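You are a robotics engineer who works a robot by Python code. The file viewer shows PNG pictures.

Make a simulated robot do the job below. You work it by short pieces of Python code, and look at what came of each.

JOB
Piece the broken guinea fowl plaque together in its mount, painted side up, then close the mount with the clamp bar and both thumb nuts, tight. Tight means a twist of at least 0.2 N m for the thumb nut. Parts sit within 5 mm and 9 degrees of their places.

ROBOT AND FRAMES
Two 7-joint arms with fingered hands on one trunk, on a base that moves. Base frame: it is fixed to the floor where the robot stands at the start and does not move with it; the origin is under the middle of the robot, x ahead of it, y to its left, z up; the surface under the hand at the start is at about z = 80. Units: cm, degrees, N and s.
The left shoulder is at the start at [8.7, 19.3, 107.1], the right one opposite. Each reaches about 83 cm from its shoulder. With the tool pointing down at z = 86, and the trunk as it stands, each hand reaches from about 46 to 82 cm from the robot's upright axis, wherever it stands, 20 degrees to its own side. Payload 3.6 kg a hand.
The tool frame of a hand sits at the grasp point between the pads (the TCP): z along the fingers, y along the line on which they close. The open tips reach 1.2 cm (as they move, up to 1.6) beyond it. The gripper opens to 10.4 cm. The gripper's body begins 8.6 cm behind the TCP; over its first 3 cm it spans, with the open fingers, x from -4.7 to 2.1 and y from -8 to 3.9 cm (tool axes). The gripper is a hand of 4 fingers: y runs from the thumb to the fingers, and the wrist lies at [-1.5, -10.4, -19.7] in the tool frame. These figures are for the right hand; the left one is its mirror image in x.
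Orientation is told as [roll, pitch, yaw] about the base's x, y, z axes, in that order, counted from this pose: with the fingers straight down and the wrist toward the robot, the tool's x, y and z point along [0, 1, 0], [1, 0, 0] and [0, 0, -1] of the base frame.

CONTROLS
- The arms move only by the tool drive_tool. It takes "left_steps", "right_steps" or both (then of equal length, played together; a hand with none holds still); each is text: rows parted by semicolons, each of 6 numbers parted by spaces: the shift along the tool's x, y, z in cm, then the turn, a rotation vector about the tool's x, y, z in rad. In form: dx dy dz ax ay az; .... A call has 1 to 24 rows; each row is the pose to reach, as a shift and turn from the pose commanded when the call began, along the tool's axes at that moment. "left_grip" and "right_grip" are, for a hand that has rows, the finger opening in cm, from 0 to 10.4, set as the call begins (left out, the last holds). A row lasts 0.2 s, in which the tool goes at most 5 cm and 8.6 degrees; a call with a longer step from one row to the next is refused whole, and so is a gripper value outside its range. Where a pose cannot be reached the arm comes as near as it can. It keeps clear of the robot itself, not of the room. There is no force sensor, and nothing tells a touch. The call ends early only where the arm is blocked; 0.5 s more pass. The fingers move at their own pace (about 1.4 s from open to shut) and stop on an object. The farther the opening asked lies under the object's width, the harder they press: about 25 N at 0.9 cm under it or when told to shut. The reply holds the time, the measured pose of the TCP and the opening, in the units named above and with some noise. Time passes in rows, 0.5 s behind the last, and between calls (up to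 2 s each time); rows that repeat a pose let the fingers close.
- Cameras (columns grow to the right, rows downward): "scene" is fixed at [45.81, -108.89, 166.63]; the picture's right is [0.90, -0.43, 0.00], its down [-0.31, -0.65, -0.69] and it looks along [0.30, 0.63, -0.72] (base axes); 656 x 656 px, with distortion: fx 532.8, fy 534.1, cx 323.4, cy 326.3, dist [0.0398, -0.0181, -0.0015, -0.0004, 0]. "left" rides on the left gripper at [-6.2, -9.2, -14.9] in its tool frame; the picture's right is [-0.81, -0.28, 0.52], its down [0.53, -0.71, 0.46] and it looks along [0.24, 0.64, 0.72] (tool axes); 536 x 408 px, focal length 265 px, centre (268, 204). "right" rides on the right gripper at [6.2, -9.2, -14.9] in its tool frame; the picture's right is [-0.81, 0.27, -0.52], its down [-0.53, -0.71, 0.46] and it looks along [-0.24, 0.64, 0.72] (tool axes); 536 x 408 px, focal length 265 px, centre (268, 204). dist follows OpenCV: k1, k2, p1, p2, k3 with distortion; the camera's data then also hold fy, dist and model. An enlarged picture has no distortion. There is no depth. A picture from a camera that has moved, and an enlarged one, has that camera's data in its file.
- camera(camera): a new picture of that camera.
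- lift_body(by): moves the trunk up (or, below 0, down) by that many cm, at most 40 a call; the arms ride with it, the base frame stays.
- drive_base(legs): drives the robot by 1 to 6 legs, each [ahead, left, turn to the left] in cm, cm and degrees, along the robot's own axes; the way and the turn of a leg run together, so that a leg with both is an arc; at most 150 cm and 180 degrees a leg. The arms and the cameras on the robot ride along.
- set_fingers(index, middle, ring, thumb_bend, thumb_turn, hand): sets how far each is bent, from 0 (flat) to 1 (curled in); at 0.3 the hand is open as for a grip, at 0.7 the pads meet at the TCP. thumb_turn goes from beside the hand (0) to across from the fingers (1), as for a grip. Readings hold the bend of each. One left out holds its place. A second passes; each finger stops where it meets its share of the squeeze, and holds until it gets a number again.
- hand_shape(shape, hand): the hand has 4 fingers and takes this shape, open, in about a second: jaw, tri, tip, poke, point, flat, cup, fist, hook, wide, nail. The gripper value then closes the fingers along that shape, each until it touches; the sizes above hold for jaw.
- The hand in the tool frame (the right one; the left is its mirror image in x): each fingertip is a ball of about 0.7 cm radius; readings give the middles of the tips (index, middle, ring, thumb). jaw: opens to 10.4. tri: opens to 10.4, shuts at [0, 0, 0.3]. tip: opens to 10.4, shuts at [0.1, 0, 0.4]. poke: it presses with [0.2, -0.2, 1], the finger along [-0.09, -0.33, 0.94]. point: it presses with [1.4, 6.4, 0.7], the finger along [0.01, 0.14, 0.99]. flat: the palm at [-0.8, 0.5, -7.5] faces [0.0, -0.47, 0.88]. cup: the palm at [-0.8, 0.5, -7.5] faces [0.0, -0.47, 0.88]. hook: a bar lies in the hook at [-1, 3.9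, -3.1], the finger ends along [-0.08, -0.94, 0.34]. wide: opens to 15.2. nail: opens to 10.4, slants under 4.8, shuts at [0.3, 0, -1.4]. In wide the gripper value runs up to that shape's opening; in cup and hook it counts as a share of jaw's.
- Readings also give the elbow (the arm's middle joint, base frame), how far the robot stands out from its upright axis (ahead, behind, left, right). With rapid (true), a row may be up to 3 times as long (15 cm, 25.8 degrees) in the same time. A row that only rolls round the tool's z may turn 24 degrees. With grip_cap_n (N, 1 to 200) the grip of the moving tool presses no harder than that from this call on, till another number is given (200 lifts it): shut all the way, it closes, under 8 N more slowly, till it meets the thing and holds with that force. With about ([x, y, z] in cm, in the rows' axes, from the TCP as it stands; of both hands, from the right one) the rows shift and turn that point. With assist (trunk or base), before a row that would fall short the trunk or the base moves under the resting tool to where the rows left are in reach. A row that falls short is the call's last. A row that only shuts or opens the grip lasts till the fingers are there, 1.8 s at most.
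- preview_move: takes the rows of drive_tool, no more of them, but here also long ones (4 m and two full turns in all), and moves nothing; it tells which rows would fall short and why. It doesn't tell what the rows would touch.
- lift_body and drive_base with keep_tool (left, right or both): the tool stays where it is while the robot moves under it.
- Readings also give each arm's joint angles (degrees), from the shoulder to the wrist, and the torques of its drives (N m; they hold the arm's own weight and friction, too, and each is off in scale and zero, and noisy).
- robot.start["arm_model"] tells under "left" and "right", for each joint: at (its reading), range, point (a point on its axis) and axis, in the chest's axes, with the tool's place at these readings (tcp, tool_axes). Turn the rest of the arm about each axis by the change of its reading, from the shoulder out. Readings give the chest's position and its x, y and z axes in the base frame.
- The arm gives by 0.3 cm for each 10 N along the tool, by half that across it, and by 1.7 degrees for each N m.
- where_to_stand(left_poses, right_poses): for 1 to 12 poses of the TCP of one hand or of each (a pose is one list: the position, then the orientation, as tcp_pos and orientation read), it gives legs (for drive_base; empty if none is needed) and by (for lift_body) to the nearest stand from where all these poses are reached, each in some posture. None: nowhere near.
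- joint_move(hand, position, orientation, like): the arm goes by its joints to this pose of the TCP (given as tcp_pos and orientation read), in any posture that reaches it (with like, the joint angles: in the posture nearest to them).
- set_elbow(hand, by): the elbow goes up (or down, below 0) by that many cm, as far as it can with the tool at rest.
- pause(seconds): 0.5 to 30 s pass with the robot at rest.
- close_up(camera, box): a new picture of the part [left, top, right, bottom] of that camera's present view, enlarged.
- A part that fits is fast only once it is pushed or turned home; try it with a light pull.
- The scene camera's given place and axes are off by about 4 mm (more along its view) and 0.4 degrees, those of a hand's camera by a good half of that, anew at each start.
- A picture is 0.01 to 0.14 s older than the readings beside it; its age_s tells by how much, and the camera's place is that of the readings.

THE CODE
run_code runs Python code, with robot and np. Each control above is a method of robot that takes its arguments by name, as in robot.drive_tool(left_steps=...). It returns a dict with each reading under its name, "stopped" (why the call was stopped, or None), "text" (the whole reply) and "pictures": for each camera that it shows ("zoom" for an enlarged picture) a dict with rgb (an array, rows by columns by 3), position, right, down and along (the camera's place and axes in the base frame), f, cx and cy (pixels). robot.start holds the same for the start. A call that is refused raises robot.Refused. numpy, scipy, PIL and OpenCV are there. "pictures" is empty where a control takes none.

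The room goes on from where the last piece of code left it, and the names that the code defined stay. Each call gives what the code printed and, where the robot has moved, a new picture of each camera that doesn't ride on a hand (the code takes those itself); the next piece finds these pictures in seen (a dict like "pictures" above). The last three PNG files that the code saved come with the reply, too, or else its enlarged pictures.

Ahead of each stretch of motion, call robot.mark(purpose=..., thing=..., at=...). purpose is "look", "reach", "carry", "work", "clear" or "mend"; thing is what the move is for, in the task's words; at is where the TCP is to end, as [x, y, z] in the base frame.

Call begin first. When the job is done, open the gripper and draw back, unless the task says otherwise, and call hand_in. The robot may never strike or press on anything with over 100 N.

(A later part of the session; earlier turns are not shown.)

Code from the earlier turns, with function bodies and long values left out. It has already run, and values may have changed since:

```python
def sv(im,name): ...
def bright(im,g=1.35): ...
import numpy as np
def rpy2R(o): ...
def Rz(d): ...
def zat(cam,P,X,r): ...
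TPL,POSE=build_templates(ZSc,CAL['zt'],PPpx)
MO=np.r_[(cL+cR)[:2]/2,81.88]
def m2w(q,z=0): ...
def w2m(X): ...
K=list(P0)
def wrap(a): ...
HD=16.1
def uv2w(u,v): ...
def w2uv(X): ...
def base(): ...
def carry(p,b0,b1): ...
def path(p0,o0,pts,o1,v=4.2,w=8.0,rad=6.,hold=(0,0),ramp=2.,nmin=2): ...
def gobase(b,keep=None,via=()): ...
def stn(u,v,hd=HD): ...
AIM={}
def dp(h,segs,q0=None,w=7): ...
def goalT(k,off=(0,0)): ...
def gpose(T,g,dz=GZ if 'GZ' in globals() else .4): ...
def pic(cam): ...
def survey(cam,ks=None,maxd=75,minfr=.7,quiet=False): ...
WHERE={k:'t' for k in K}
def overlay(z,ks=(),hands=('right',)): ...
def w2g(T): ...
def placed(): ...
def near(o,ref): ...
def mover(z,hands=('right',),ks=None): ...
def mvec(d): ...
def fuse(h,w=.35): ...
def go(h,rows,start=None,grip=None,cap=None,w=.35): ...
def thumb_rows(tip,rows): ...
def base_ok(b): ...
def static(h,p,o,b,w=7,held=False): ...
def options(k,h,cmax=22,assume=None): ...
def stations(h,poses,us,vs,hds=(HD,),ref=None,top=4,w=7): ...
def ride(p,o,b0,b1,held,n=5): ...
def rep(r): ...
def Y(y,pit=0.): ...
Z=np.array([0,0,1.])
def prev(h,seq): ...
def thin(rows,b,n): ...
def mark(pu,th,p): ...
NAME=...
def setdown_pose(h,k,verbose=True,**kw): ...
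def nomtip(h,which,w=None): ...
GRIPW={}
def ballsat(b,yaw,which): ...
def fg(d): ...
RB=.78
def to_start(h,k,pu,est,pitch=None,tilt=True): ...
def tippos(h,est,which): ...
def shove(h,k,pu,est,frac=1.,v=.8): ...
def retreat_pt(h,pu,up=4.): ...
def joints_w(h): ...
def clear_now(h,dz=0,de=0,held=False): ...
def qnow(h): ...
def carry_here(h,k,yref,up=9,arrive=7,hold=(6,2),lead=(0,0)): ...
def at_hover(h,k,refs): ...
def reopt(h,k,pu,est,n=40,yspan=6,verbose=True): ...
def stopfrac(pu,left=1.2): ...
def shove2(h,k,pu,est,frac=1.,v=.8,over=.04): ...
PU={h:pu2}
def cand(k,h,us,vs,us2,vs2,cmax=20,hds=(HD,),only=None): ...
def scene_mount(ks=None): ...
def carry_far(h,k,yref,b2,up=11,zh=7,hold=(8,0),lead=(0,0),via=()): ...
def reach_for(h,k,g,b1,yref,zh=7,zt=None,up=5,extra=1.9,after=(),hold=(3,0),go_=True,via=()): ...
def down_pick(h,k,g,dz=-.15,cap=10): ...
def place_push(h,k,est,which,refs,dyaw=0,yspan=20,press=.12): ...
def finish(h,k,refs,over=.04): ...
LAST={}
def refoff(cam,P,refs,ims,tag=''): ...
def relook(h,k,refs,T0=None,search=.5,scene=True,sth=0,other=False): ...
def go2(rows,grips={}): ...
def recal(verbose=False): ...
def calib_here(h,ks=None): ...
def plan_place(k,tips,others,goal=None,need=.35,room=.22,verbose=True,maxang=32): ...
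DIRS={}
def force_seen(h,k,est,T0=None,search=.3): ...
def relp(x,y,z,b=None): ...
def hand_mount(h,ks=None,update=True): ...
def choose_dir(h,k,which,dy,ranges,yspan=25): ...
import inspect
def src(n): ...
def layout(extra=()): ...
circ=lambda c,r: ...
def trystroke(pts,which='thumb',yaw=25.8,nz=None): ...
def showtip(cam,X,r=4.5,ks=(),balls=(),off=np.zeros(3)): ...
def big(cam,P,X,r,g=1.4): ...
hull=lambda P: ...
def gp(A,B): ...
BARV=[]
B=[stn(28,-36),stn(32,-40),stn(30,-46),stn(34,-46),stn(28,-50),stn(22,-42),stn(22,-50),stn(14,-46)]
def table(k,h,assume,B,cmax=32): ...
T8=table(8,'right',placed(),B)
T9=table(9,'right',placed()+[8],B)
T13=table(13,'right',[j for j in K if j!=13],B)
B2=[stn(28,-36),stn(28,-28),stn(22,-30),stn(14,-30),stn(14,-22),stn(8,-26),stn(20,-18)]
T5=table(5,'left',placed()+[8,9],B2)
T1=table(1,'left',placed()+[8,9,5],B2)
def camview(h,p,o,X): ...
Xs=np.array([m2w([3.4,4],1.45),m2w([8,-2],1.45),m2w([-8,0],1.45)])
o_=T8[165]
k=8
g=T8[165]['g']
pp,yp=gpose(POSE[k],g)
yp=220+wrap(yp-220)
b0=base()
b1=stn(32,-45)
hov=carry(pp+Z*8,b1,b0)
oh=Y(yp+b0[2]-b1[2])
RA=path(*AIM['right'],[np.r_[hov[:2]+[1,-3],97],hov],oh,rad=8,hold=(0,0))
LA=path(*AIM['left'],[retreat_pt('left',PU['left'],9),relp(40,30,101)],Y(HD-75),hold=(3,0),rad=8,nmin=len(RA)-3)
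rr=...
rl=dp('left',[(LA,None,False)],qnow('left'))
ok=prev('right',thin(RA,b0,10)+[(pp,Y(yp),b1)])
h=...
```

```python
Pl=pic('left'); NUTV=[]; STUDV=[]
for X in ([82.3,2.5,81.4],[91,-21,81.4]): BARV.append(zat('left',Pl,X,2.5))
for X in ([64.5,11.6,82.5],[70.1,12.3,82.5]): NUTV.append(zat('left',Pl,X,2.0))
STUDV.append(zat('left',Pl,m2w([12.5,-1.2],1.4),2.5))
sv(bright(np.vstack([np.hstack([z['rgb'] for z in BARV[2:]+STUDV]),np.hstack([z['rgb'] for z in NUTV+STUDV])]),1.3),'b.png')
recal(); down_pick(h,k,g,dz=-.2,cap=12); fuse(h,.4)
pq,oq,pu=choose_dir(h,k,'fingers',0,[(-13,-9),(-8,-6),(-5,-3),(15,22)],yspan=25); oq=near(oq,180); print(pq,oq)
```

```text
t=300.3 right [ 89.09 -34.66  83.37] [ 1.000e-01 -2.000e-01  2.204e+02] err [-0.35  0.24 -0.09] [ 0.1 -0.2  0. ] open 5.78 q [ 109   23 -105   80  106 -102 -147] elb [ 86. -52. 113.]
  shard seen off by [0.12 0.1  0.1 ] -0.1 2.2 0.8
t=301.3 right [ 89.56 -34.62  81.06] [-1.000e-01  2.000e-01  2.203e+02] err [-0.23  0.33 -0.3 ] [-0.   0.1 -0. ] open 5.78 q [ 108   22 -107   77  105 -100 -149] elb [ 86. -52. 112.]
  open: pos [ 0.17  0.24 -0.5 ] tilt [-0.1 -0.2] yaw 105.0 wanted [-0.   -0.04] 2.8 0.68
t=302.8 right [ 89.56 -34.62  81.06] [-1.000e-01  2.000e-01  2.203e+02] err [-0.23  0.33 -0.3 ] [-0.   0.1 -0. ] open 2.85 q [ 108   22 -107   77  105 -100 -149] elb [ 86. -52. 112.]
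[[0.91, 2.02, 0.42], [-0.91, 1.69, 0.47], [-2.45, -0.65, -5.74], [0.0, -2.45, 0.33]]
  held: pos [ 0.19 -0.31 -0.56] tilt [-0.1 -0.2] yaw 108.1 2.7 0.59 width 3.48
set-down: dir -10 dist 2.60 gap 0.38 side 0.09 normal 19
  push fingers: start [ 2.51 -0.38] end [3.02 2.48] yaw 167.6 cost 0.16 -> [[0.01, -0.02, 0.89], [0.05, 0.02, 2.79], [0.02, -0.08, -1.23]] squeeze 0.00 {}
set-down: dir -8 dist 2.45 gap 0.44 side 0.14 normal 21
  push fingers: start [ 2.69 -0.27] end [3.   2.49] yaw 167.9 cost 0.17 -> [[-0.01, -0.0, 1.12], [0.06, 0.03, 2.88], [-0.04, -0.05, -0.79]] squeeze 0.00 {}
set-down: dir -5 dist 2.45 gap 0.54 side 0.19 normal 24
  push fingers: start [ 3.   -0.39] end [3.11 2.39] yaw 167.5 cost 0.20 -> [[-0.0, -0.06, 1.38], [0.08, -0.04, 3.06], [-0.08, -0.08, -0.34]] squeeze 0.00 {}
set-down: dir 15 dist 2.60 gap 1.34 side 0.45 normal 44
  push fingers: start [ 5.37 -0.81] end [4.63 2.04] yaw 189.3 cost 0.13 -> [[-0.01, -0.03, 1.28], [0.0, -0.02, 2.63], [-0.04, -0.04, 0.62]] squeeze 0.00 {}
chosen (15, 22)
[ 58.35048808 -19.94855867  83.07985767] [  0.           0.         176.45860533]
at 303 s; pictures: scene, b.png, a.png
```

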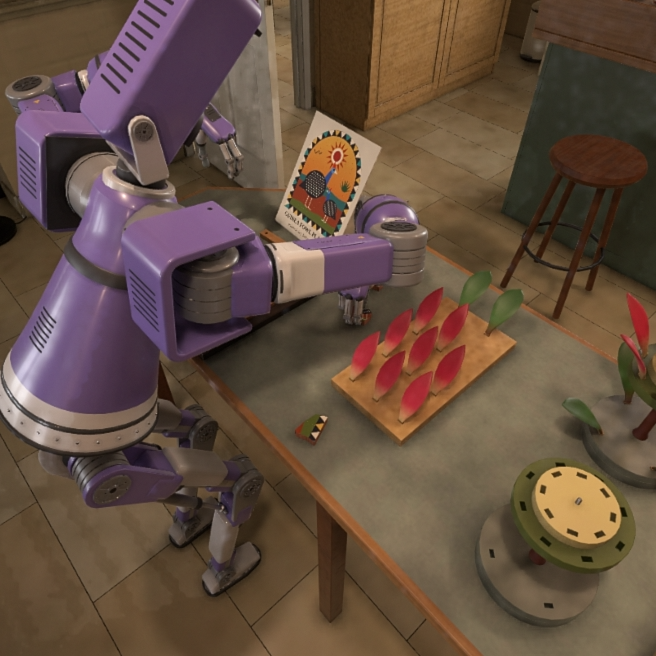

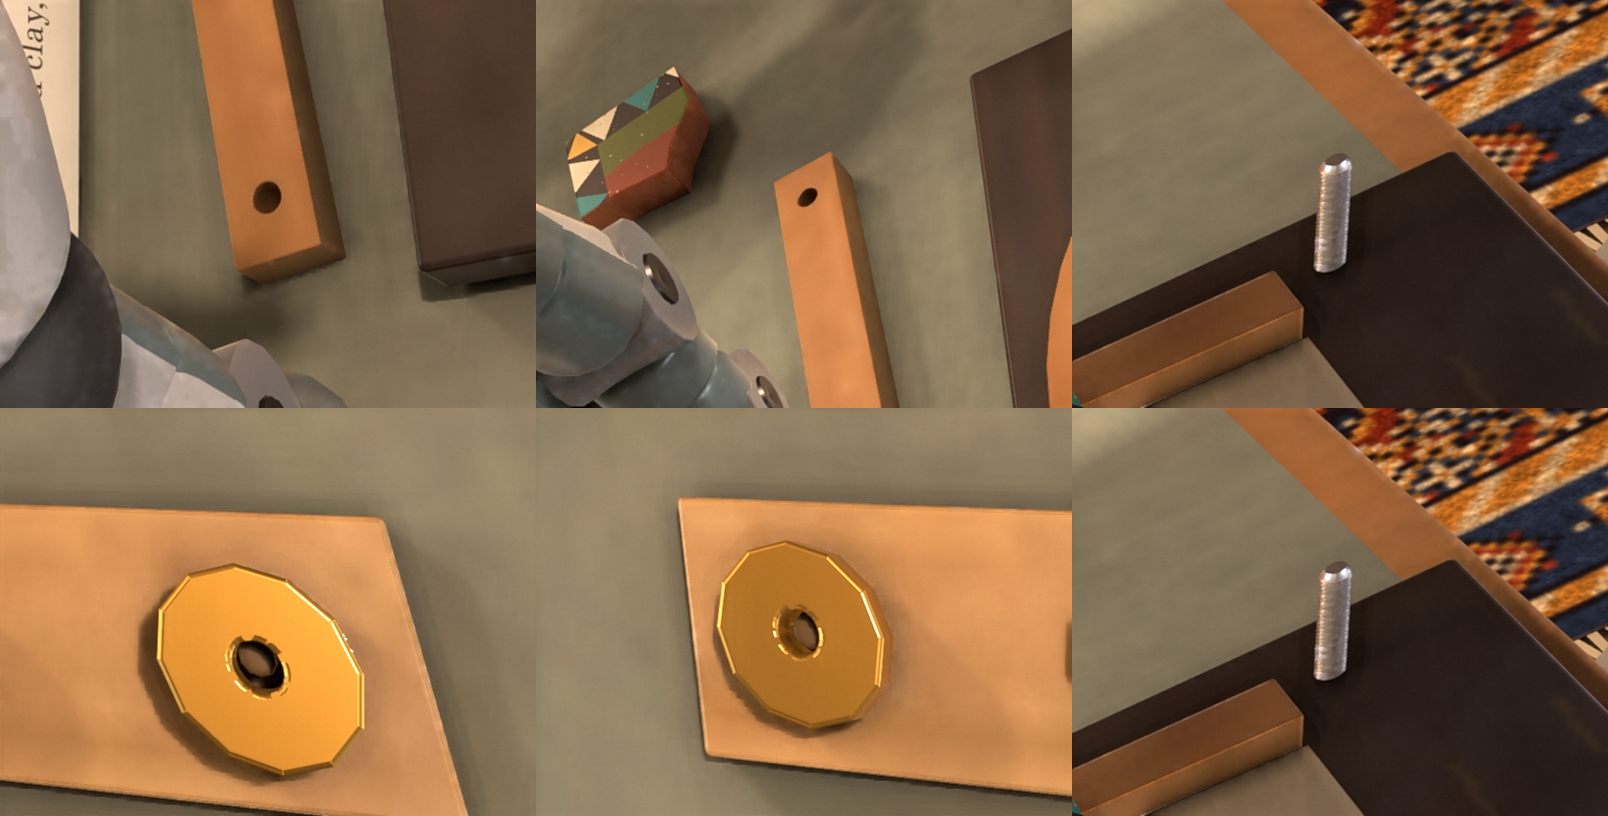

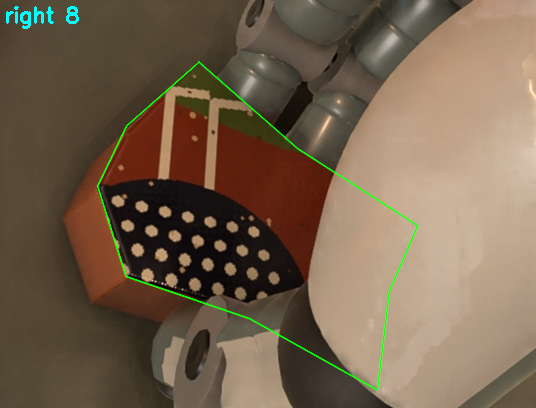

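```python
carry_here(h,k,180,up=7,arrive=7,hold=(2,2),lead=(-2,1)); refs=[15,4,16,17,10]; est=at_hover(h,k,refs)
```

```text
set-down: dir 15 dist 2.60 gap 1.34 side 0.45 normal 44
  cost 10 margin 17 clear 6.7 board psi [105, 105, 105, 105, 105, 100, 95, 90, 90, 90, 90, 90] end q [106, 5, -106, 115, 104, -57, -59]
  preview: ok
t=305.7 right [ 58.19 -19.92  85.19] [5.000e-01 1.000e-01 1.767e+02] err [-0.16  0.03  0.11] [0.5 0.1 0.2] open 2.62 q [ 107    5 -106  116  105  -57  -59] elb [ 85. -42. 111.]
  held: pos [ 0.   -0.39 -0.16] tilt [-0.1 -0.2] yaw 108.3 4.0 0.49 open 2.62
   ref 15 [-0.03 -0.   -0.01] 1.3 0.81
   ref 4 [-0.03 -0.01 -0.03] 4.8 0.76
   ref 16 [-0.05 -0.01  0.01] 2.3 0.82
  true-aim [-0.14  0.01  0.06]
at 306 s; pictures: scene, a.png, b.png
```

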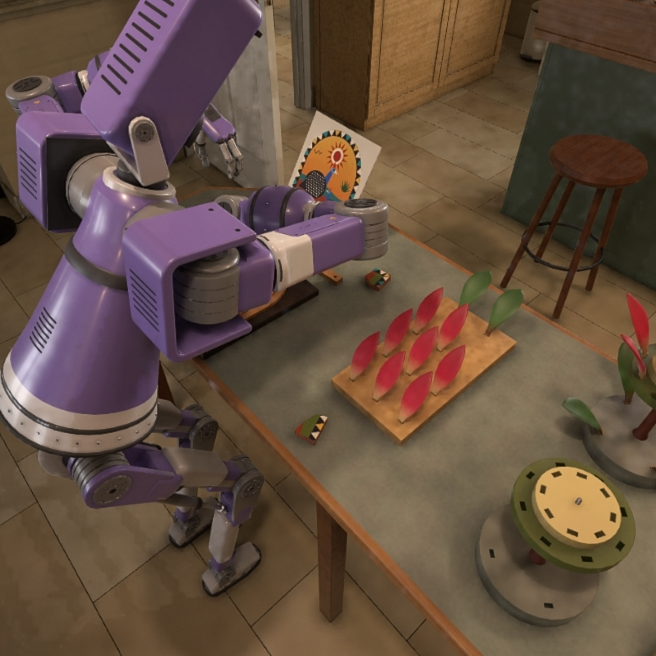

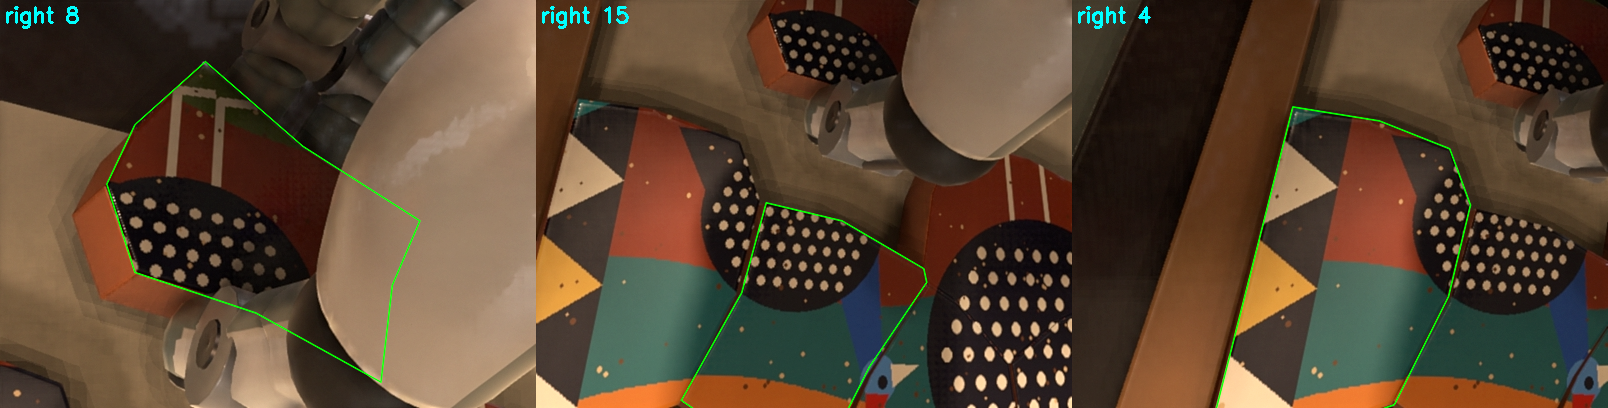

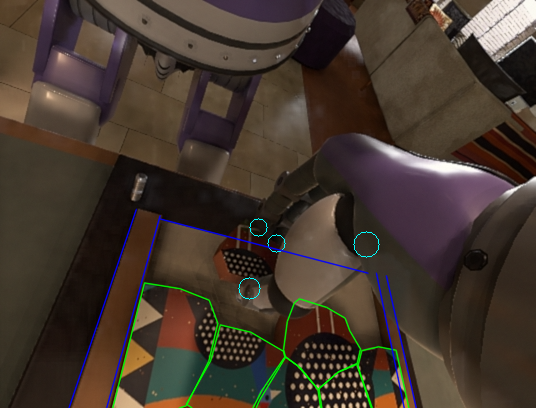

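```python
est,pu,fr=place_push(h,k,est,'fingers',refs,dyaw=10,yspan=15,press=.22)
```

```text
set-down: dir 15 dist 2.60 gap 1.34 side 0.45 normal 44
t=307.1 right [ 58.41 -20.3   83.51] [ -0.4  -0.2 176.2] err [ 0.01 -0.16  0.31] [-0.1 -0.1  0.2] open 2.62 q [ 105    6 -108  115  102  -55  -60] elb [ 85. -43. 110.]
t=308.6 right [ 58.41 -20.31  83.52] [-4.000e-01 -1.000e-01  1.762e+02] err [ 0.01 -0.17  0.32] [-0.1 -0.   0.2] open 4.38 q [ 105    6 -108  115  102  -55  -60] elb [ 85. -43. 110.]
[[0.91, 2.89, 0.41], [-0.92, 2.89, 0.49], [-2.48, -0.65, -5.62], [-0.02, -3.04, 0.28]]
   ref 15 [-0.06  0.03 -0.06] 0.1 1.5 0.79
   ref 4 [-0.05  0.04 -0.08] 0.1 4.9 0.79
   ref 16 [-0.07  0.01 -0.05] 0.0 2.8 0.74
   hand  [ 0.84 -2.35 -0.57] dz 0.13 3.4 0.53 
  shard 8 off goal [ 0.75 -2.43 -0.52] hand true-aim [-0.04 -0.14  0.25]
  push fingers: start [ 5.44 -0.72] end [4.6  2.05] yaw 189.7 cost 0.11 -> [[-0.0, 0.0, 0.19], [0.01, 0.01, 1.53], [-0.04, -0.02, -0.31]] squeeze 0.00 {}
Traceback (most recent call last):
  File "code164", line 1, in <module>
    est,pu,fr=place_push(h,k,est,'fingers',refs,dyaw=10,yspan=15,press=.22)
              ~~~~~~~~~~^^^^^^^^^^^^^^^^^^^^^^^^^^^^^^^^^^^^^^^^^^^^^^^^^^^
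  File "code77", line 4, in place_push
    est=relook(h,k,refs); return aim_push(h,k,est,which,refs,dyaw,yspan)
                                 ~~~~~~~~^^^^^^^^^^^^^^^^^^^^^^^^^^^^^^^
  File "code77", line 8, in aim_push
    LAST.update(est=est,pu=pu); rows,st_=to_start(h,k,pu,est); go(h,thumb_rows(nomtip(h,which),rows),start=st_,w=0)
                                                               ~~^^^^^^^^^^^^^^^^^^^^^^^^^^^^^^^^^^^^^^^^^^^^^^^^^^
Refused: row 1 steps farther than a row can; nothing moved
at 309 s; pictures: scene, a.png
```

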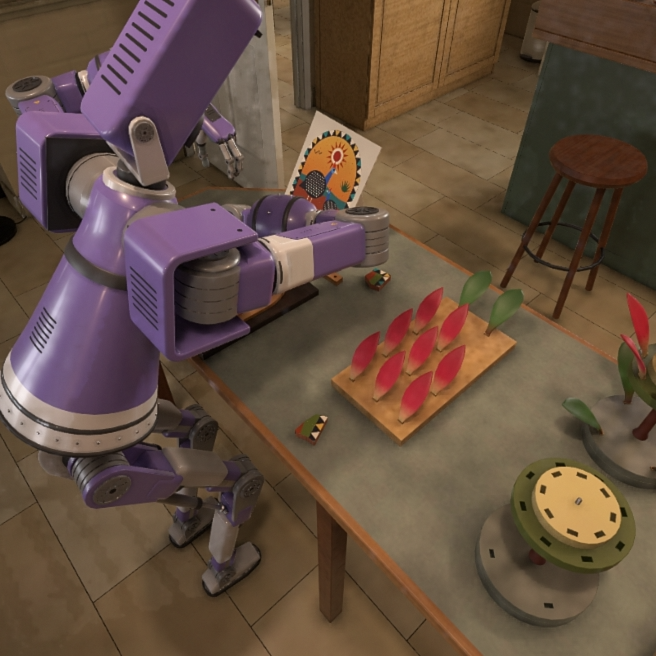

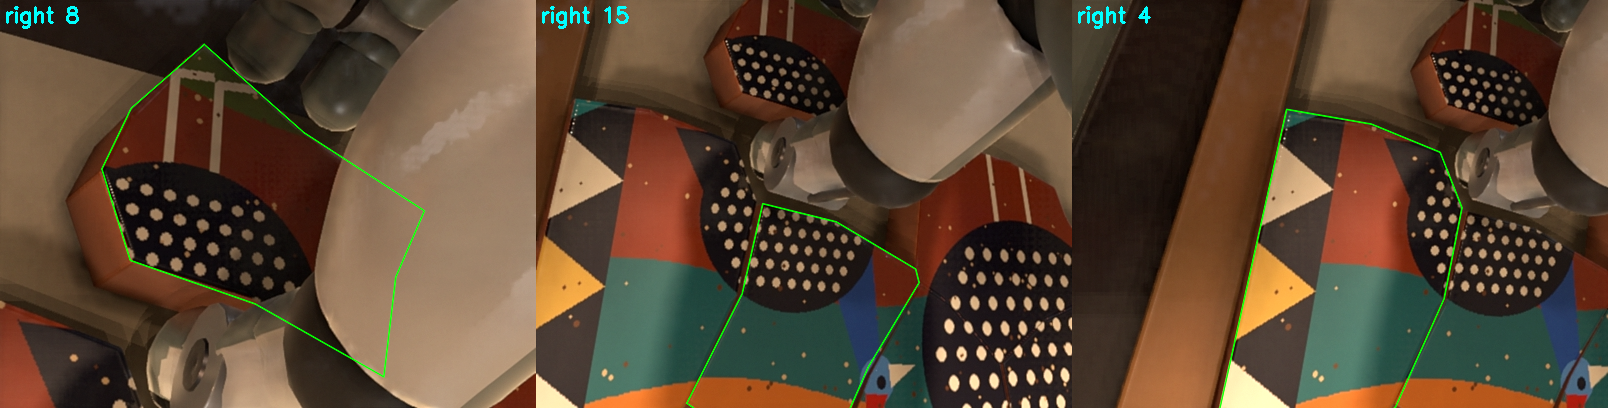

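```python
from scipy.spatial.transform import Rotation as Rot
est=LAST['est']; pu=LAST['pu']; rows,st_=to_start(h,k,pu,est); print(st_)
for r_ in rows: print(w2m(r_[0]).round(2),round(r_[0][2]-MO[2],2),np.round(r_[1],1))
def densify(rows,start,deg=7.5,cm=4.5):
    out=[]; pa,oa=np.array(start[0],float),np.array(start[1],float)
    for p,o in rows:
        p=np.array(p,float); o=np.array(o,float); a=np.degrees(Rot.from_matrix(rpy2R(o)@rpy2R(oa).T).magnitude()); n=int(max(1,np.ceil(a/deg),np.ceil(np.linalg.norm(p-pa)/cm)))
        oa=near(oa,o[2]); out+=[(pa+(p-pa)*t,oa+(o-oa)*t) for t in np.arange(1,n+1)/n]; pa,oa=p,o
    return out
print(w2m(tippos(h,est,'fingers')), tippos(h,est,'fingers')[2]-MO[2], GRIPW)
sv(layout([(circ(b_,RB),(0,0,255)) for r_ in rows for b_ in ballsat(w2m(r_[0]),r_[1][2],'fingers')])[500:],'b.png')
```

```text
(array([ 58.35414112, -20.27899742,  83.45067704]), array([-4.000e-01, -1.000e-01,  1.762e+02]))
[ 3.25 -0.55] 1.0 [  0.    9.1 176.2]
[ 3.25 -0.55] 1.0 [  0.   17.7 176.2]
[ 3.16 -0.86] 1.0 [  0.   18.2 177.9]
[ 4.14 -0.89] 1.0 [  0.   19.7 182.9]
[ 5.14 -0.83] 1.0 [  0.   21.1 188. ]
[ 5.44 -0.72] 1.0 [  0.   21.6 189.7]
[ 3.25085328 -0.55061003] 0.8989519146152247 {'right': np.float64(4.29), 'left': np.float64(6.930000000000001)}
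at 309 s; pictures: b.png
```

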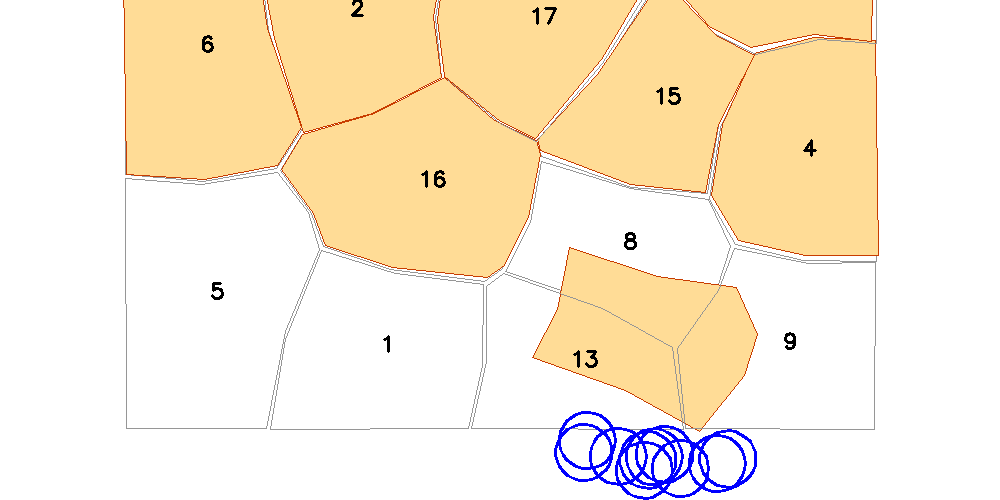

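```python
_go0=go
def go(h,rows,start=None,**kw):
    st=start if start is not None else AIM[h]
    return _go0(h,densify(rows,(st[0],near(st[1],rows[0][1][2])),deg=8.3,cm=4.9),start=start,**kw)
def push_on(h,k,pu,refs,other=False):
    g0=w2g(POSE[k]); est=relook(h,k,refs,search=.3,other=other)
    if np.linalg.norm((w2g(POSE[k])-g0)*[1,1,2.5])>.15: print('  shard has moved since the plan'); pu=reopt(h,k,pu,est)
    fr=stopfrac(pu); Tn=shove(h,k,pu,est,frac=fr); est=relook(h,k,refs,T0=Tn,other=other); PU[h]=pu
    if fr<1: pu=reopt(h,k,pu,est); PU[h]=pu
    LAST.update(est=est,pu=pu); return est,pu,fr
rows2=[(p_+mvec([0,-d_]),o_) for (p_,o_),d_ in zip(rows,[0,.05,.25,.35,.35,.05])]
go(h,thumb_rows(nomtip(h,'fingers'),rows2),start=st_,w=0); est,pu,fr=push_on(h,k,pu,refs,other=True)
```

```text
t=310.6 right [ 58.28 -21.6   84.45] [-1.000e-01  2.150e+01  1.895e+02] err [-0.06  0.08  0.1 ] [-0.2 -0.1 -0. ] open 4.38 q [ 102   -3 -104  124   81  -76  -46] elb [ 83. -38. 109.]
   ref 15 [ 0.02 -0.01 -0.01] 0.0 1.1 0.95
   ref 4 [ 0.03 -0.02 -0.02] 0.1 2.1 0.96
   ref 16 [-0.01 -0.01 -0.  ] 0.1 3.7 0.79
   hand  [ 0.73 -2.42 -0.52] dz -0.00 3.2 0.4 
   left ref 15 [-0.06 -0.11 -0.03] -0.1 2.0 0.98
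   left ref 4 [-0.06 -0.14 -0.05] -0.0 2.1 0.96
   left ref 16 [-0.07 -0.1  -0.02] -0.1 2.5 0.95
   left ref 17 [-0.06 -0.08  0.01] -0.1 2.5 0.98
   left ref 10 [-0.05 -0.12 -0.03] -0.1 1.5 0.97
   other [ 0.76 -2.41 -0.49] 3.0 0.9
  shard 8 off goal [ 0.76 -2.41 -0.49] hand true-aim [-0.04  0.06  0.1 ]
  tip along 0.06 across 0.20 height 0.85
t=311.9 right [ 59.81 -21.09  84.64] [-1.000e-01  2.150e+01  1.895e+02] err [-0.04 -0.09  0.14] [-0.3 -0.1 -0.2] open 4.4 q [ 100   -1 -101  122   81  -80  -50] elb [ 83. -39. 108.]
  expected [ 0.36 -1.14 -0.18]
   ref 15 [ 0.03  0.03 -0.08] 0.0 1.1 0.88
   ref 4 [ 0.04  0.05 -0.1 ] 0.0 3.1 0.92
   ref 16 [ 0.03  0.01 -0.08] 0.0 4.5 0.62
   ref 17 [ 0.03  0.01 -0.06] -0.1 2.6 0.62
   hand  [ 0.51 -1.28  1.54] dz 0.17 2.3 0.41 
   left ref 15 [-0.07 -0.11 -0.03] -0.1 2.3 0.88
   left ref 4 [-0.07 -0.12 -0.04] -0.1 2.3 0.7
   left ref 16 [-0.07 -0.1  -0.03] -0.1 2.7 0.91
   left ref 17 [-0.07 -0.08 -0.  ] -0.1 2.5 0.98
   left ref 10 [-0.06 -0.12 -0.04] -0.0 1.5 0.96
   other [ 0.43 -1.22  1.5 ] 3.3 0.87
  shard 8 off goal [ 0.44 -1.23  1.51] hand true-aim [ 0.   -0.05  0.06]
  go on: tip gap -0.07, end shifted by [0.01 0.02], cost 0.07 -> 0.07, pred [-0.02  0.01  0.96]
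at 312 s; pictures: scene, a.png
```

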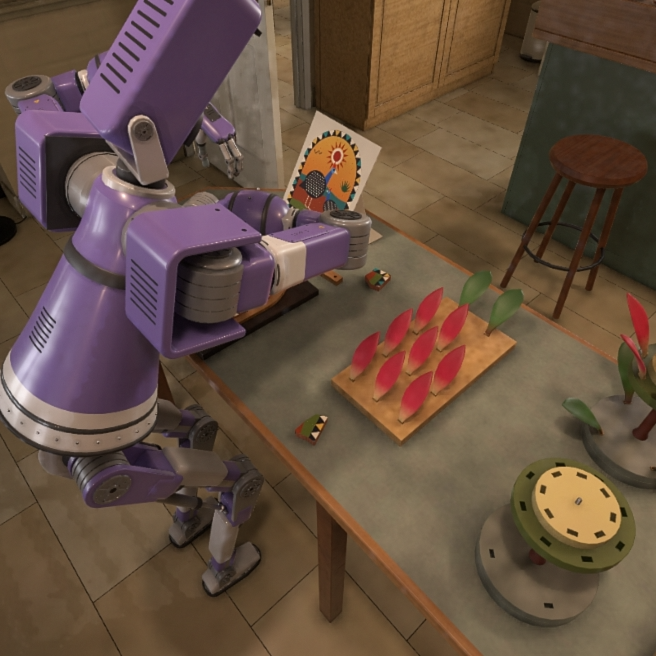

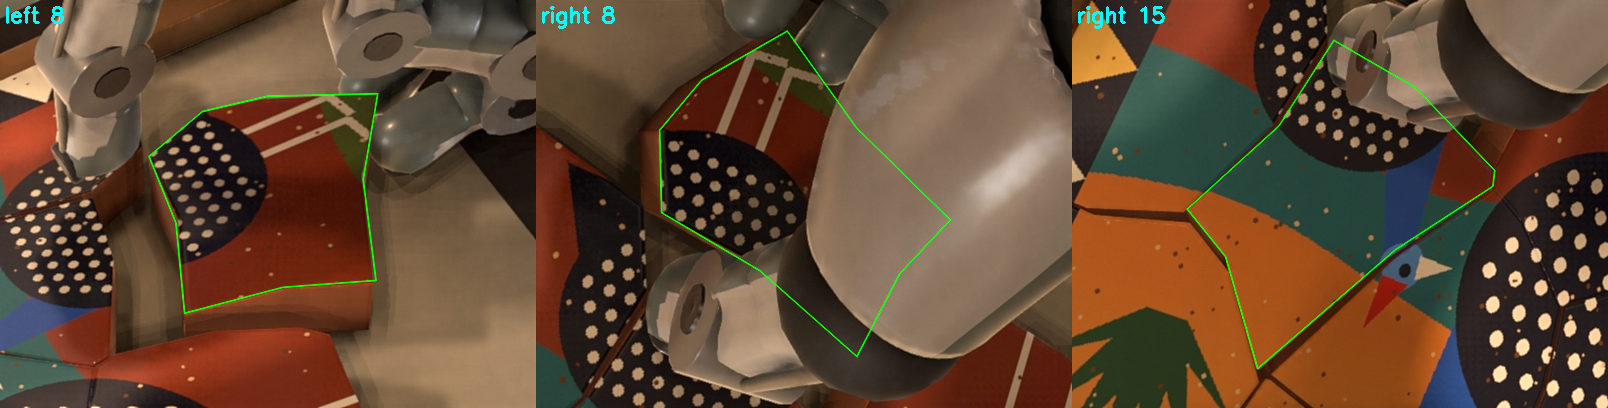

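```python
def finish(h,k,refs,over=.04,other=True):
    Tn=shove2(h,k,LAST['pu'],LAST['est'],over=over); est=relook(h,k,refs,T0=Tn,search=.3,other=other); LAST['est']=est; PU[h]=LAST['pu']; return est
est=finish(h,k,refs,over=.12)
bu=[round(float(x),1) for x in w2uv(base()[:2])]
OP=cand(9,'right',[bu[0]],[bu[1]],[8,10,12,14],[-38,-42,-46,-50],only=[-5],cmax=12)
```

```text
t=313.1 right [ 61.18 -20.26  84.77] [-1.000e-01  2.150e+01  1.895e+02] err [ 0.15 -0.02  0.23] [-0.3 -0.1 -0.2] open 4.4 q [ 100   -1 -100  120   82  -80  -52] elb [ 83. -40. 108.]
  expected [-0.02  0.01  1.  ]
   ref 15 [-0.07 -0.09 -0.06] -0.0 1.1 0.62
   ref 4 [-0.05 -0.09 -0.07] 0.1 4.1 0.86
   ref 17 [-0.07 -0.11 -0.03] -0.0 2.9 0.86
   ref 10 [-0.06 -0.09 -0.05] 0.1 1.6 0.78
   hand  [-0.03  0.18  1.29] dz 0.12 3.3 0.42 
   left ref 15 [-0.08 -0.13 -0.05] -0.2 3.0 0.86
   left ref 4 [-0.06 -0.13 -0.05] -0.0 2.0 0.51
   left ref 16 [-0.07 -0.1  -0.03] -0.1 2.4 0.94
   left ref 17 [-0.07 -0.06  0.02] -0.1 2.9 0.92
   left ref 10 [-0.06 -0.11 -0.04] -0.0 1.5 0.98
   other [0.01 0.11 1.19] 5.4 0.69
  shard 8 off goal [0.02 0.11 1.24] hand true-aim [ 0.09 -0.11  0.18]
a= 175 c= 7 w=4.7 | pick yaw(rel)  -84 hand clear -0.5 | place yaw  173 push dir  -8 dist 2.8 gap 0.55 side 0.35 normal  7
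a= -85 c= 5 w=5.5 | pick yaw(rel)   16 hand clear 8.9 | place yaw  -87 push dir -10 dist 4.6 gap 1.00 side 0.35 normal 10
a=  -5 c= 7 w=4.8 | pick yaw(rel)   96 hand clear 5.8 | place yaw   -7 push dir  -8 dist 3.4 gap 0.63 side 0.35 normal  7
-5 thumb pick [(28, 32.1, -45.3, 16.1)] 
      place [(10, 8, -42, 16.1), (8, 8, -38, 16.1), (7, 10, -42, 16.1), (7, 8, -46, 16.1)]
at 313 s; pictures: scene, a.png
```

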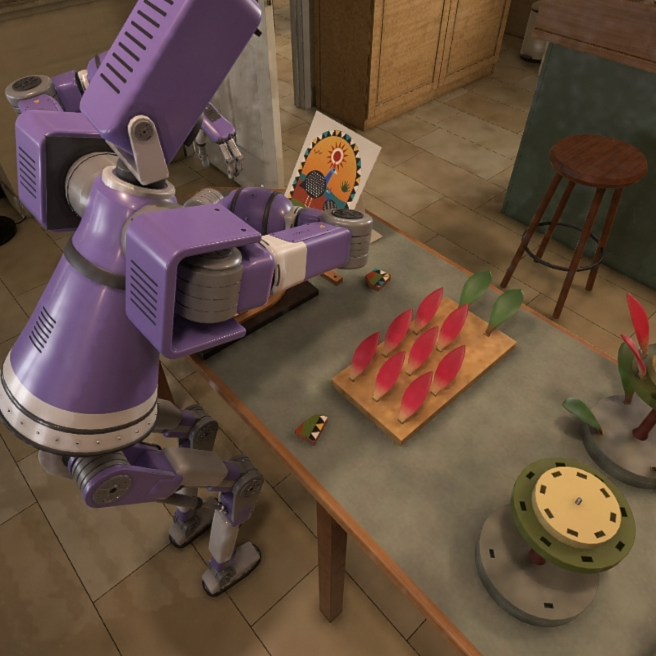

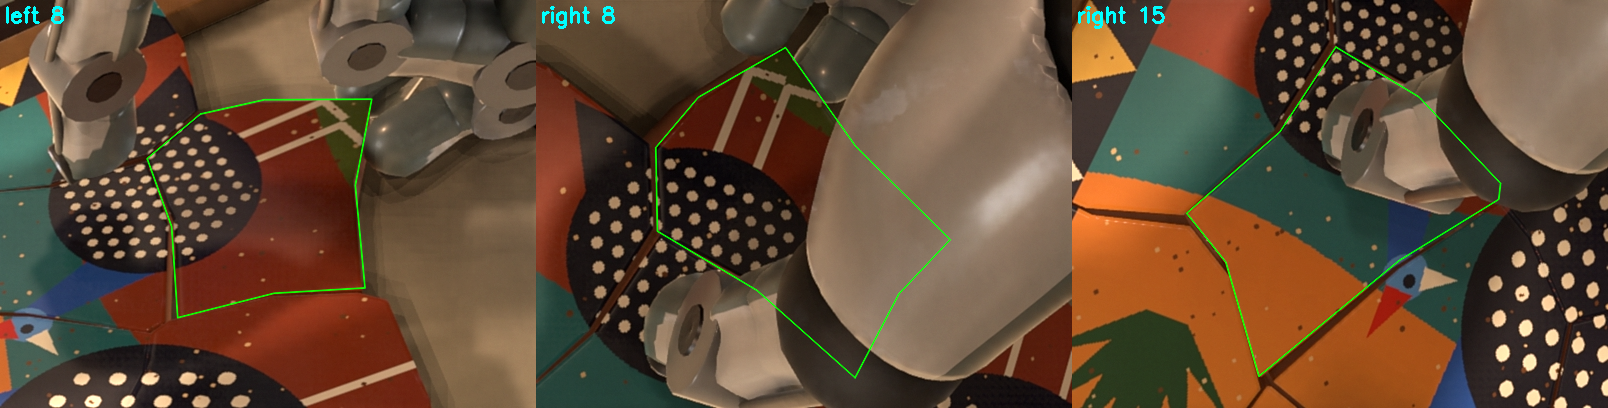

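```python
k=9; o_=OP[-5]; g=o_['g']; pg=gpose(goalT(k),g)[0]
print(stations(h,[(o_['pq'],Y(o_['yq'])),(o_['pq']+Z,Y(o_['yq'],-19)),(pg+Z,Y(o_['yq'],-19))],[-2,0,2,4,6,8],[-30,-34,-38,-42,-46],ref=stn(14,-32),top=6))
reach_for(h,k,g,None,112,zh=7,up=7,hold=(3,2),via=[np.r_[uv2w(78,-54),93]])
```

```text
[(23, -2, -34, 16.1), (22, -2, -38, 16.1), (20, -2, -42, 16.1), (20, -2, -46, 16.1), (20, 0, -34, 16.1), (20, -2, -30, 16.1)]
  cost 9 margin 20 clear 5.7 petal psi [85, 85, 85, 85, 85, 85, 85, 85, 85, 85, 85, 85, 85, 85, 85, 85, 85, 85, 85] end q [98, 27, -85, 61, 113, -63, -74]
  preview: ok
t=316.5 right [ 99.68 -25.78  88.61] [ 1.00e-01 -2.00e-01  1.12e+02] err [-0.02  0.05  0.15] [ 0.1 -0.2  0. ] open 6.67 q [ 99  30 -74  68 106 -72 -65] elb [ 85. -56. 110.]
({'petal': 11.9, 'board': 12.8, 'stand': 33.4, 'card': 6.1}, {'petal': 9.9, 'board': 19.4, 'stand': 25.3, 'card': 22.6}) ({'petal': 7.2, 'board': 11.0, 'stand': 33.4, 'card': 5.9}, {'petal': 4.3, 'board': 13.8, 'stand': 25.2, 'card': 21.4})
right 9(0.01,-0.02,dz0.10,0.1|0.92)
  in the mount (scene):
at 316 s; pictures: scene, b.png
```

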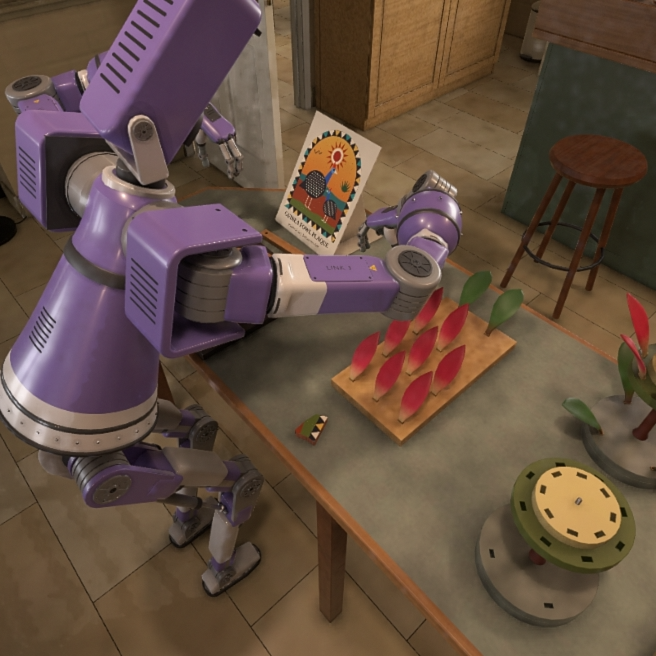

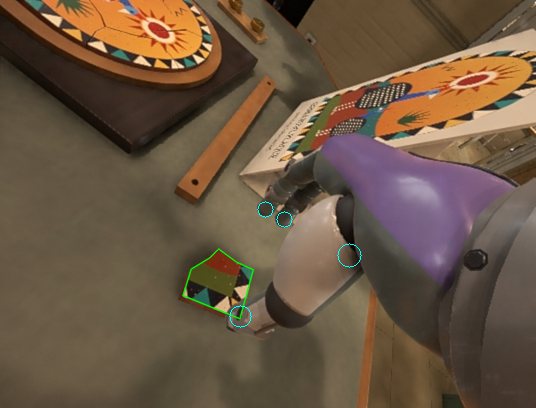

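```python
Pr=pic('right')
for X in ([82.3,2.5,81.4],[91,-21,81.4]): BARV.append(zat('right',Pr,X,2.5))
NUTV.append(zat('right',Pr,[67.3,12,82],4.0))
sv(bright(np.hstack([z['rgb'] for z in BARV[4:]+NUTV[2:]]),1.3),'b.png')
recal(); down_pick(h,k,g,dz=-.15,cap=12); fuse(h,.4)
pq,oq,pu=choose_dir(h,k,'thumb',0,[(-16,-12),(-11,-7),(-6,-3)],yspan=20); oq=near(oq,9); print(pq,oq)
```

```text
Traceback (most recent call last):
  File "code169", line 5, in <module>
    recal(); down_pick(h,k,g,dz=-.15,cap=12); fuse(h,.4)
             ~~~~~~~~~^^^^^^^^^^^^^^^^^^^^^^
  File "code76", line 25, in down_pick
    if AIM[h][0][2]-pp[2]>3: mv(h,[pp+Z*3.5,pp+Z*2],near(Y(yp),AIM[h][1][2]),v=2.5,rad=2)
                             ~~^^^^^^^^^^^^^^^^^^^^^^^^^^^^^^^^^^^^^^^^^^^^^^^^^^^^^^^^^^
TypeError: go() takes from 2 to 3 positional arguments but 6 were given
at 316 s; pictures: b.png
```

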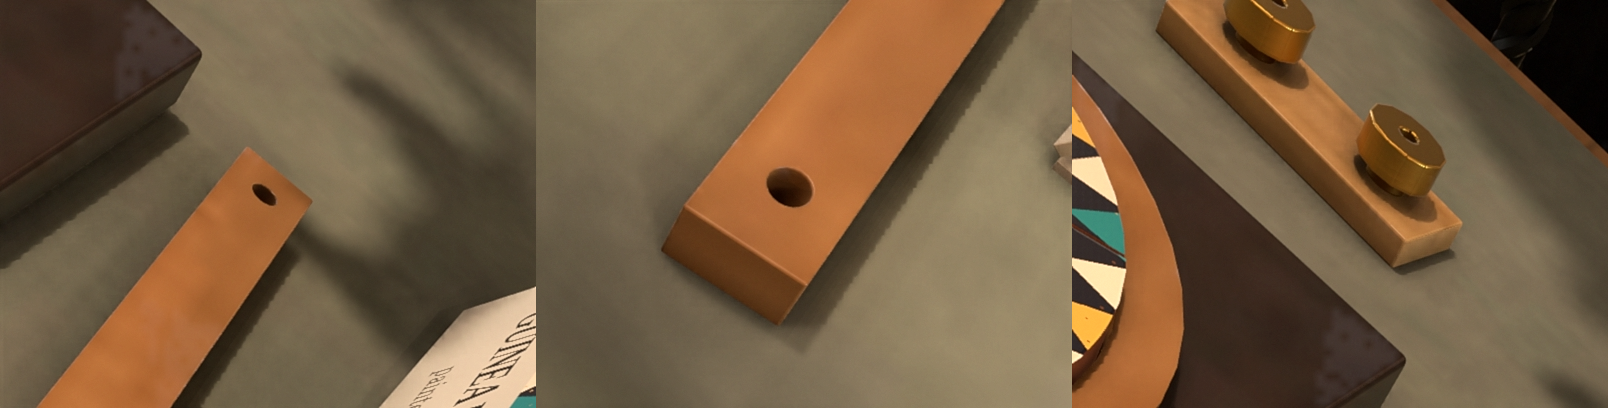

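```python
def go(h,rows,start=None,*a,**kw):
    st=start if start is not None else AIM[h]
    return _go0(h,densify(rows,(st[0],near(st[1],rows[0][1][2])),deg=8.45,cm=4.95),start,*a,**kw)
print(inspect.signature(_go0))
down_pick(h,k,g,dz=-.15,cap=12); fuse(h,.4)
pq,oq,pu=choose_dir(h,k,'thumb',0,[(-16,-12),(-11,-7),(-6,-3)],yspan=20); oq=near(oq,9); print(pq,oq)
```

```text
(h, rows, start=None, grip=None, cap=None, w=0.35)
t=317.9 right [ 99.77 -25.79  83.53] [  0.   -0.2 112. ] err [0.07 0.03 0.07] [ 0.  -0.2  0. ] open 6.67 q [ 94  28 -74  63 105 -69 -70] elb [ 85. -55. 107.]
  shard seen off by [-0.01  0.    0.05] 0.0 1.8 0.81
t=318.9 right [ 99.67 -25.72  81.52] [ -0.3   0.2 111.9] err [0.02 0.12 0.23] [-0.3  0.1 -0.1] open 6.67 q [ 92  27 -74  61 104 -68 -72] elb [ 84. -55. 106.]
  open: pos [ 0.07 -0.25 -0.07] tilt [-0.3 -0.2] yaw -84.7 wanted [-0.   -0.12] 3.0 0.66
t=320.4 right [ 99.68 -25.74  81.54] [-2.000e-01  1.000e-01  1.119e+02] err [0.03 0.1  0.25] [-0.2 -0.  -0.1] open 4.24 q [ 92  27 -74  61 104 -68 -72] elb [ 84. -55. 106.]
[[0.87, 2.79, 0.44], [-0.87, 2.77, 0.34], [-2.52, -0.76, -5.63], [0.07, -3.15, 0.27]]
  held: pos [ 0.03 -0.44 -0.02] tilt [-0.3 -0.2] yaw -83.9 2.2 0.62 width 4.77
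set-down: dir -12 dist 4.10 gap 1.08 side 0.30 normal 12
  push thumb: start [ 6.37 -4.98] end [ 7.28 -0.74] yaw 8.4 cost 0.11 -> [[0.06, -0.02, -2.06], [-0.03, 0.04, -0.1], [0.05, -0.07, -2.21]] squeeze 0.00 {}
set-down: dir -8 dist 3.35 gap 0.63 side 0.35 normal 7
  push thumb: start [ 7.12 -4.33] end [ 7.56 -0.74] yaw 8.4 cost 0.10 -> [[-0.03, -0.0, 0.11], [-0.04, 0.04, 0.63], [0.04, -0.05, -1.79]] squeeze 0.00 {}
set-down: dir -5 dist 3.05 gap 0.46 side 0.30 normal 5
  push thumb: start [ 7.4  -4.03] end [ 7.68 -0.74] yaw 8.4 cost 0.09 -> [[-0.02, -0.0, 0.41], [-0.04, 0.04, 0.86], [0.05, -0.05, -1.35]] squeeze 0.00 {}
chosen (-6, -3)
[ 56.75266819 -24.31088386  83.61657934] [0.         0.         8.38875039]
at 320 s; pictures: scene, a.png
```

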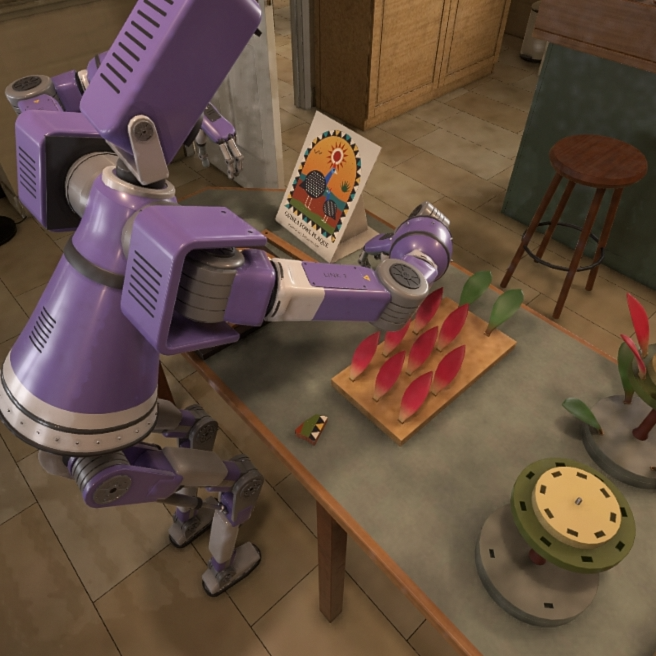

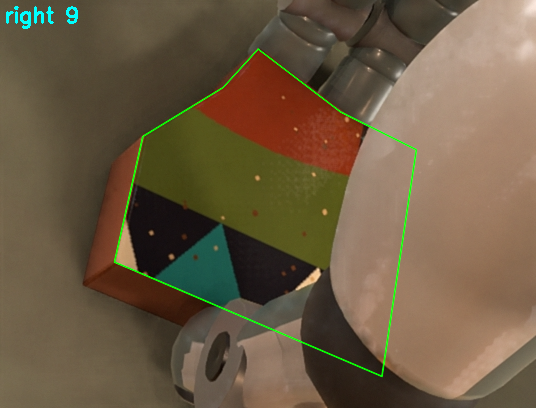

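```python
DIRS[k]=(-9,-7); pq,oq=setdown_pose(h,k); oq=near(oq,9); pg=gpose(goalT(k),g)[0]
def sc(hh,o,b,pit): 
    return (round(min(static(hh,o['pp'],Y(o['yp']),b),static(hh,o['pp']+Z*8,Y(o['yp']),b))),round(min(static(hh,o['pq'],Y(o['yq']),b),static(hh,o['pq']+Z,Y(o['yq'],pit),b))))
for u in (0,3,6):
    for v in (-38,-32,-26):
        b=stn(u,v); print((u,v),'9:',round(min(static(h,pq,oq,b),static(h,pq+Z,Y(oq[2],-19),b),static(h,pg+Z,Y(oq[2],-19),b))),' 5:',sc('left',T5[-180],b,15),sc('left',T5[0],b,-15),' 1:',sc('left',T1[170],b,17),sc('left',T1[-10],b,-17),' 13:',sc('right',T13[170],b,20),sc('right',T13[-15],b,-20))
```

```text
set-down: dir -8 dist 3.35 gap 0.63 side 0.35 normal 7
(0, -38) 9: 19  5: (4, 17) (26, 17)  1: (28, 18) (-99, 16)  13: (20, 20) (28, 13)
(0, -32) 9: 18  5: (7, 17) (23, 20)  1: (28, 16) (0, 19)  13: (22, 25) (20, 11)
(0, -26) 9: 14  5: (11, 15) (21, 25)  1: (26, 10) (10, 25)  13: (26, 24) (-99, 16)
(3, -38) 9: 15  5: (8, 19) (20, 12)  1: (28, 19) (4, 10)  13: (17, 25) (28, 10)
(3, -32) 9: 14  5: (12, 20) (16, 15)  1: (24, 19) (10, 14)  13: (21, 26) (26, 9)
(3, -26) 9: 9  5: (15, 20) (15, 20)  1: (19, 16) (15, 20)  13: (26, 25) (5, 12)
(6, -38) 9: 10  5: (10, 23) (14, 7)  1: (25, 23) (9, 6)  13: (13, 27) (28, 7)
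(6, -32) 9: 9  5: (15, 24) (10, 10)  1: (18, 23) (13, 10)  13: (19, 26) (26, 5)
(6, -26) 9: 5  5: (18, 24) (9, 15)  1: (13, 20) (16, 16)  13: (26, 26) (21, 8)
at 320 s; pictures: none, as the robot has not moved
```

```python
carry_far(h,k,9,stn(1,-32),up=6,zh=7,hold=(3,0),lead=(-1.5,0)); refs=[4,8,15,16,10]; est=at_hover(h,k,refs)
```

```text
set-down: dir -8 dist 3.35 gap 0.63 side 0.35 normal 7
  cost 21 margin 17 clear 5.6 card psi [80, 80, 80, 80, 80, 80, 80, 80, 80, 80, 80, 80, 80, 80, 80, 80, 80, 80, 80, 80, 80, 80, 80, 80, 80] end q [91, 37, -90, 121, 27, -90, 93]
  preview: ok
t=324.1 right [ 90.05 -28.5   90.47] [-0.2  0.2  8.5] err [ 0.03 -0.01 -0.15] [-0.2  0.2  0.2] open 4.12 q [ 93  37 -79 126  35 -99  88] elb [ 83. -60. 107.]
t=326.7 base [  9.64 -30.14  16.2 ] uv [  0.9 -31.6] aim [  9.8 -30.5  16.1]
t=327.9 right [ 56.28 -25.07  85.61] [-0.2  0.2  8.4] err [-0.16 -0.86 -0.01] [-0.2  0.2  0. ] open 4.04 q [ 87  38 -82 123  28 -94  88] elb [ 48. -57. 105.]
  held: pos [-0.09 -0.38 -0.09] tilt [-0.3 -0.2] yaw -84.2 7.4 0.35 open 4.04
  hand view of the held shard not used
  held (scene): pos [ 0.14 -0.26 -0.02] tilt [-0.3 -0.2] yaw -84.3 3.9 0.41
   ref 4 [-0.    0.08  0.02] 3.7 0.5
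   ref 8 [ 0.05  0.11 -0.04] 2.3 0.93
   ref 15 [ 0.03  0.1  -0.03] 1.2 1.0
   ref 16 [ 0.04  0.09 -0.02] 0.8 0.99
   ref 10 [ 0.08  0.1  -0.06] 3.3 0.75
  true-aim [-0.04 -0.33 -0.03]
at 328 s; pictures: scene, a.png, b.png
```

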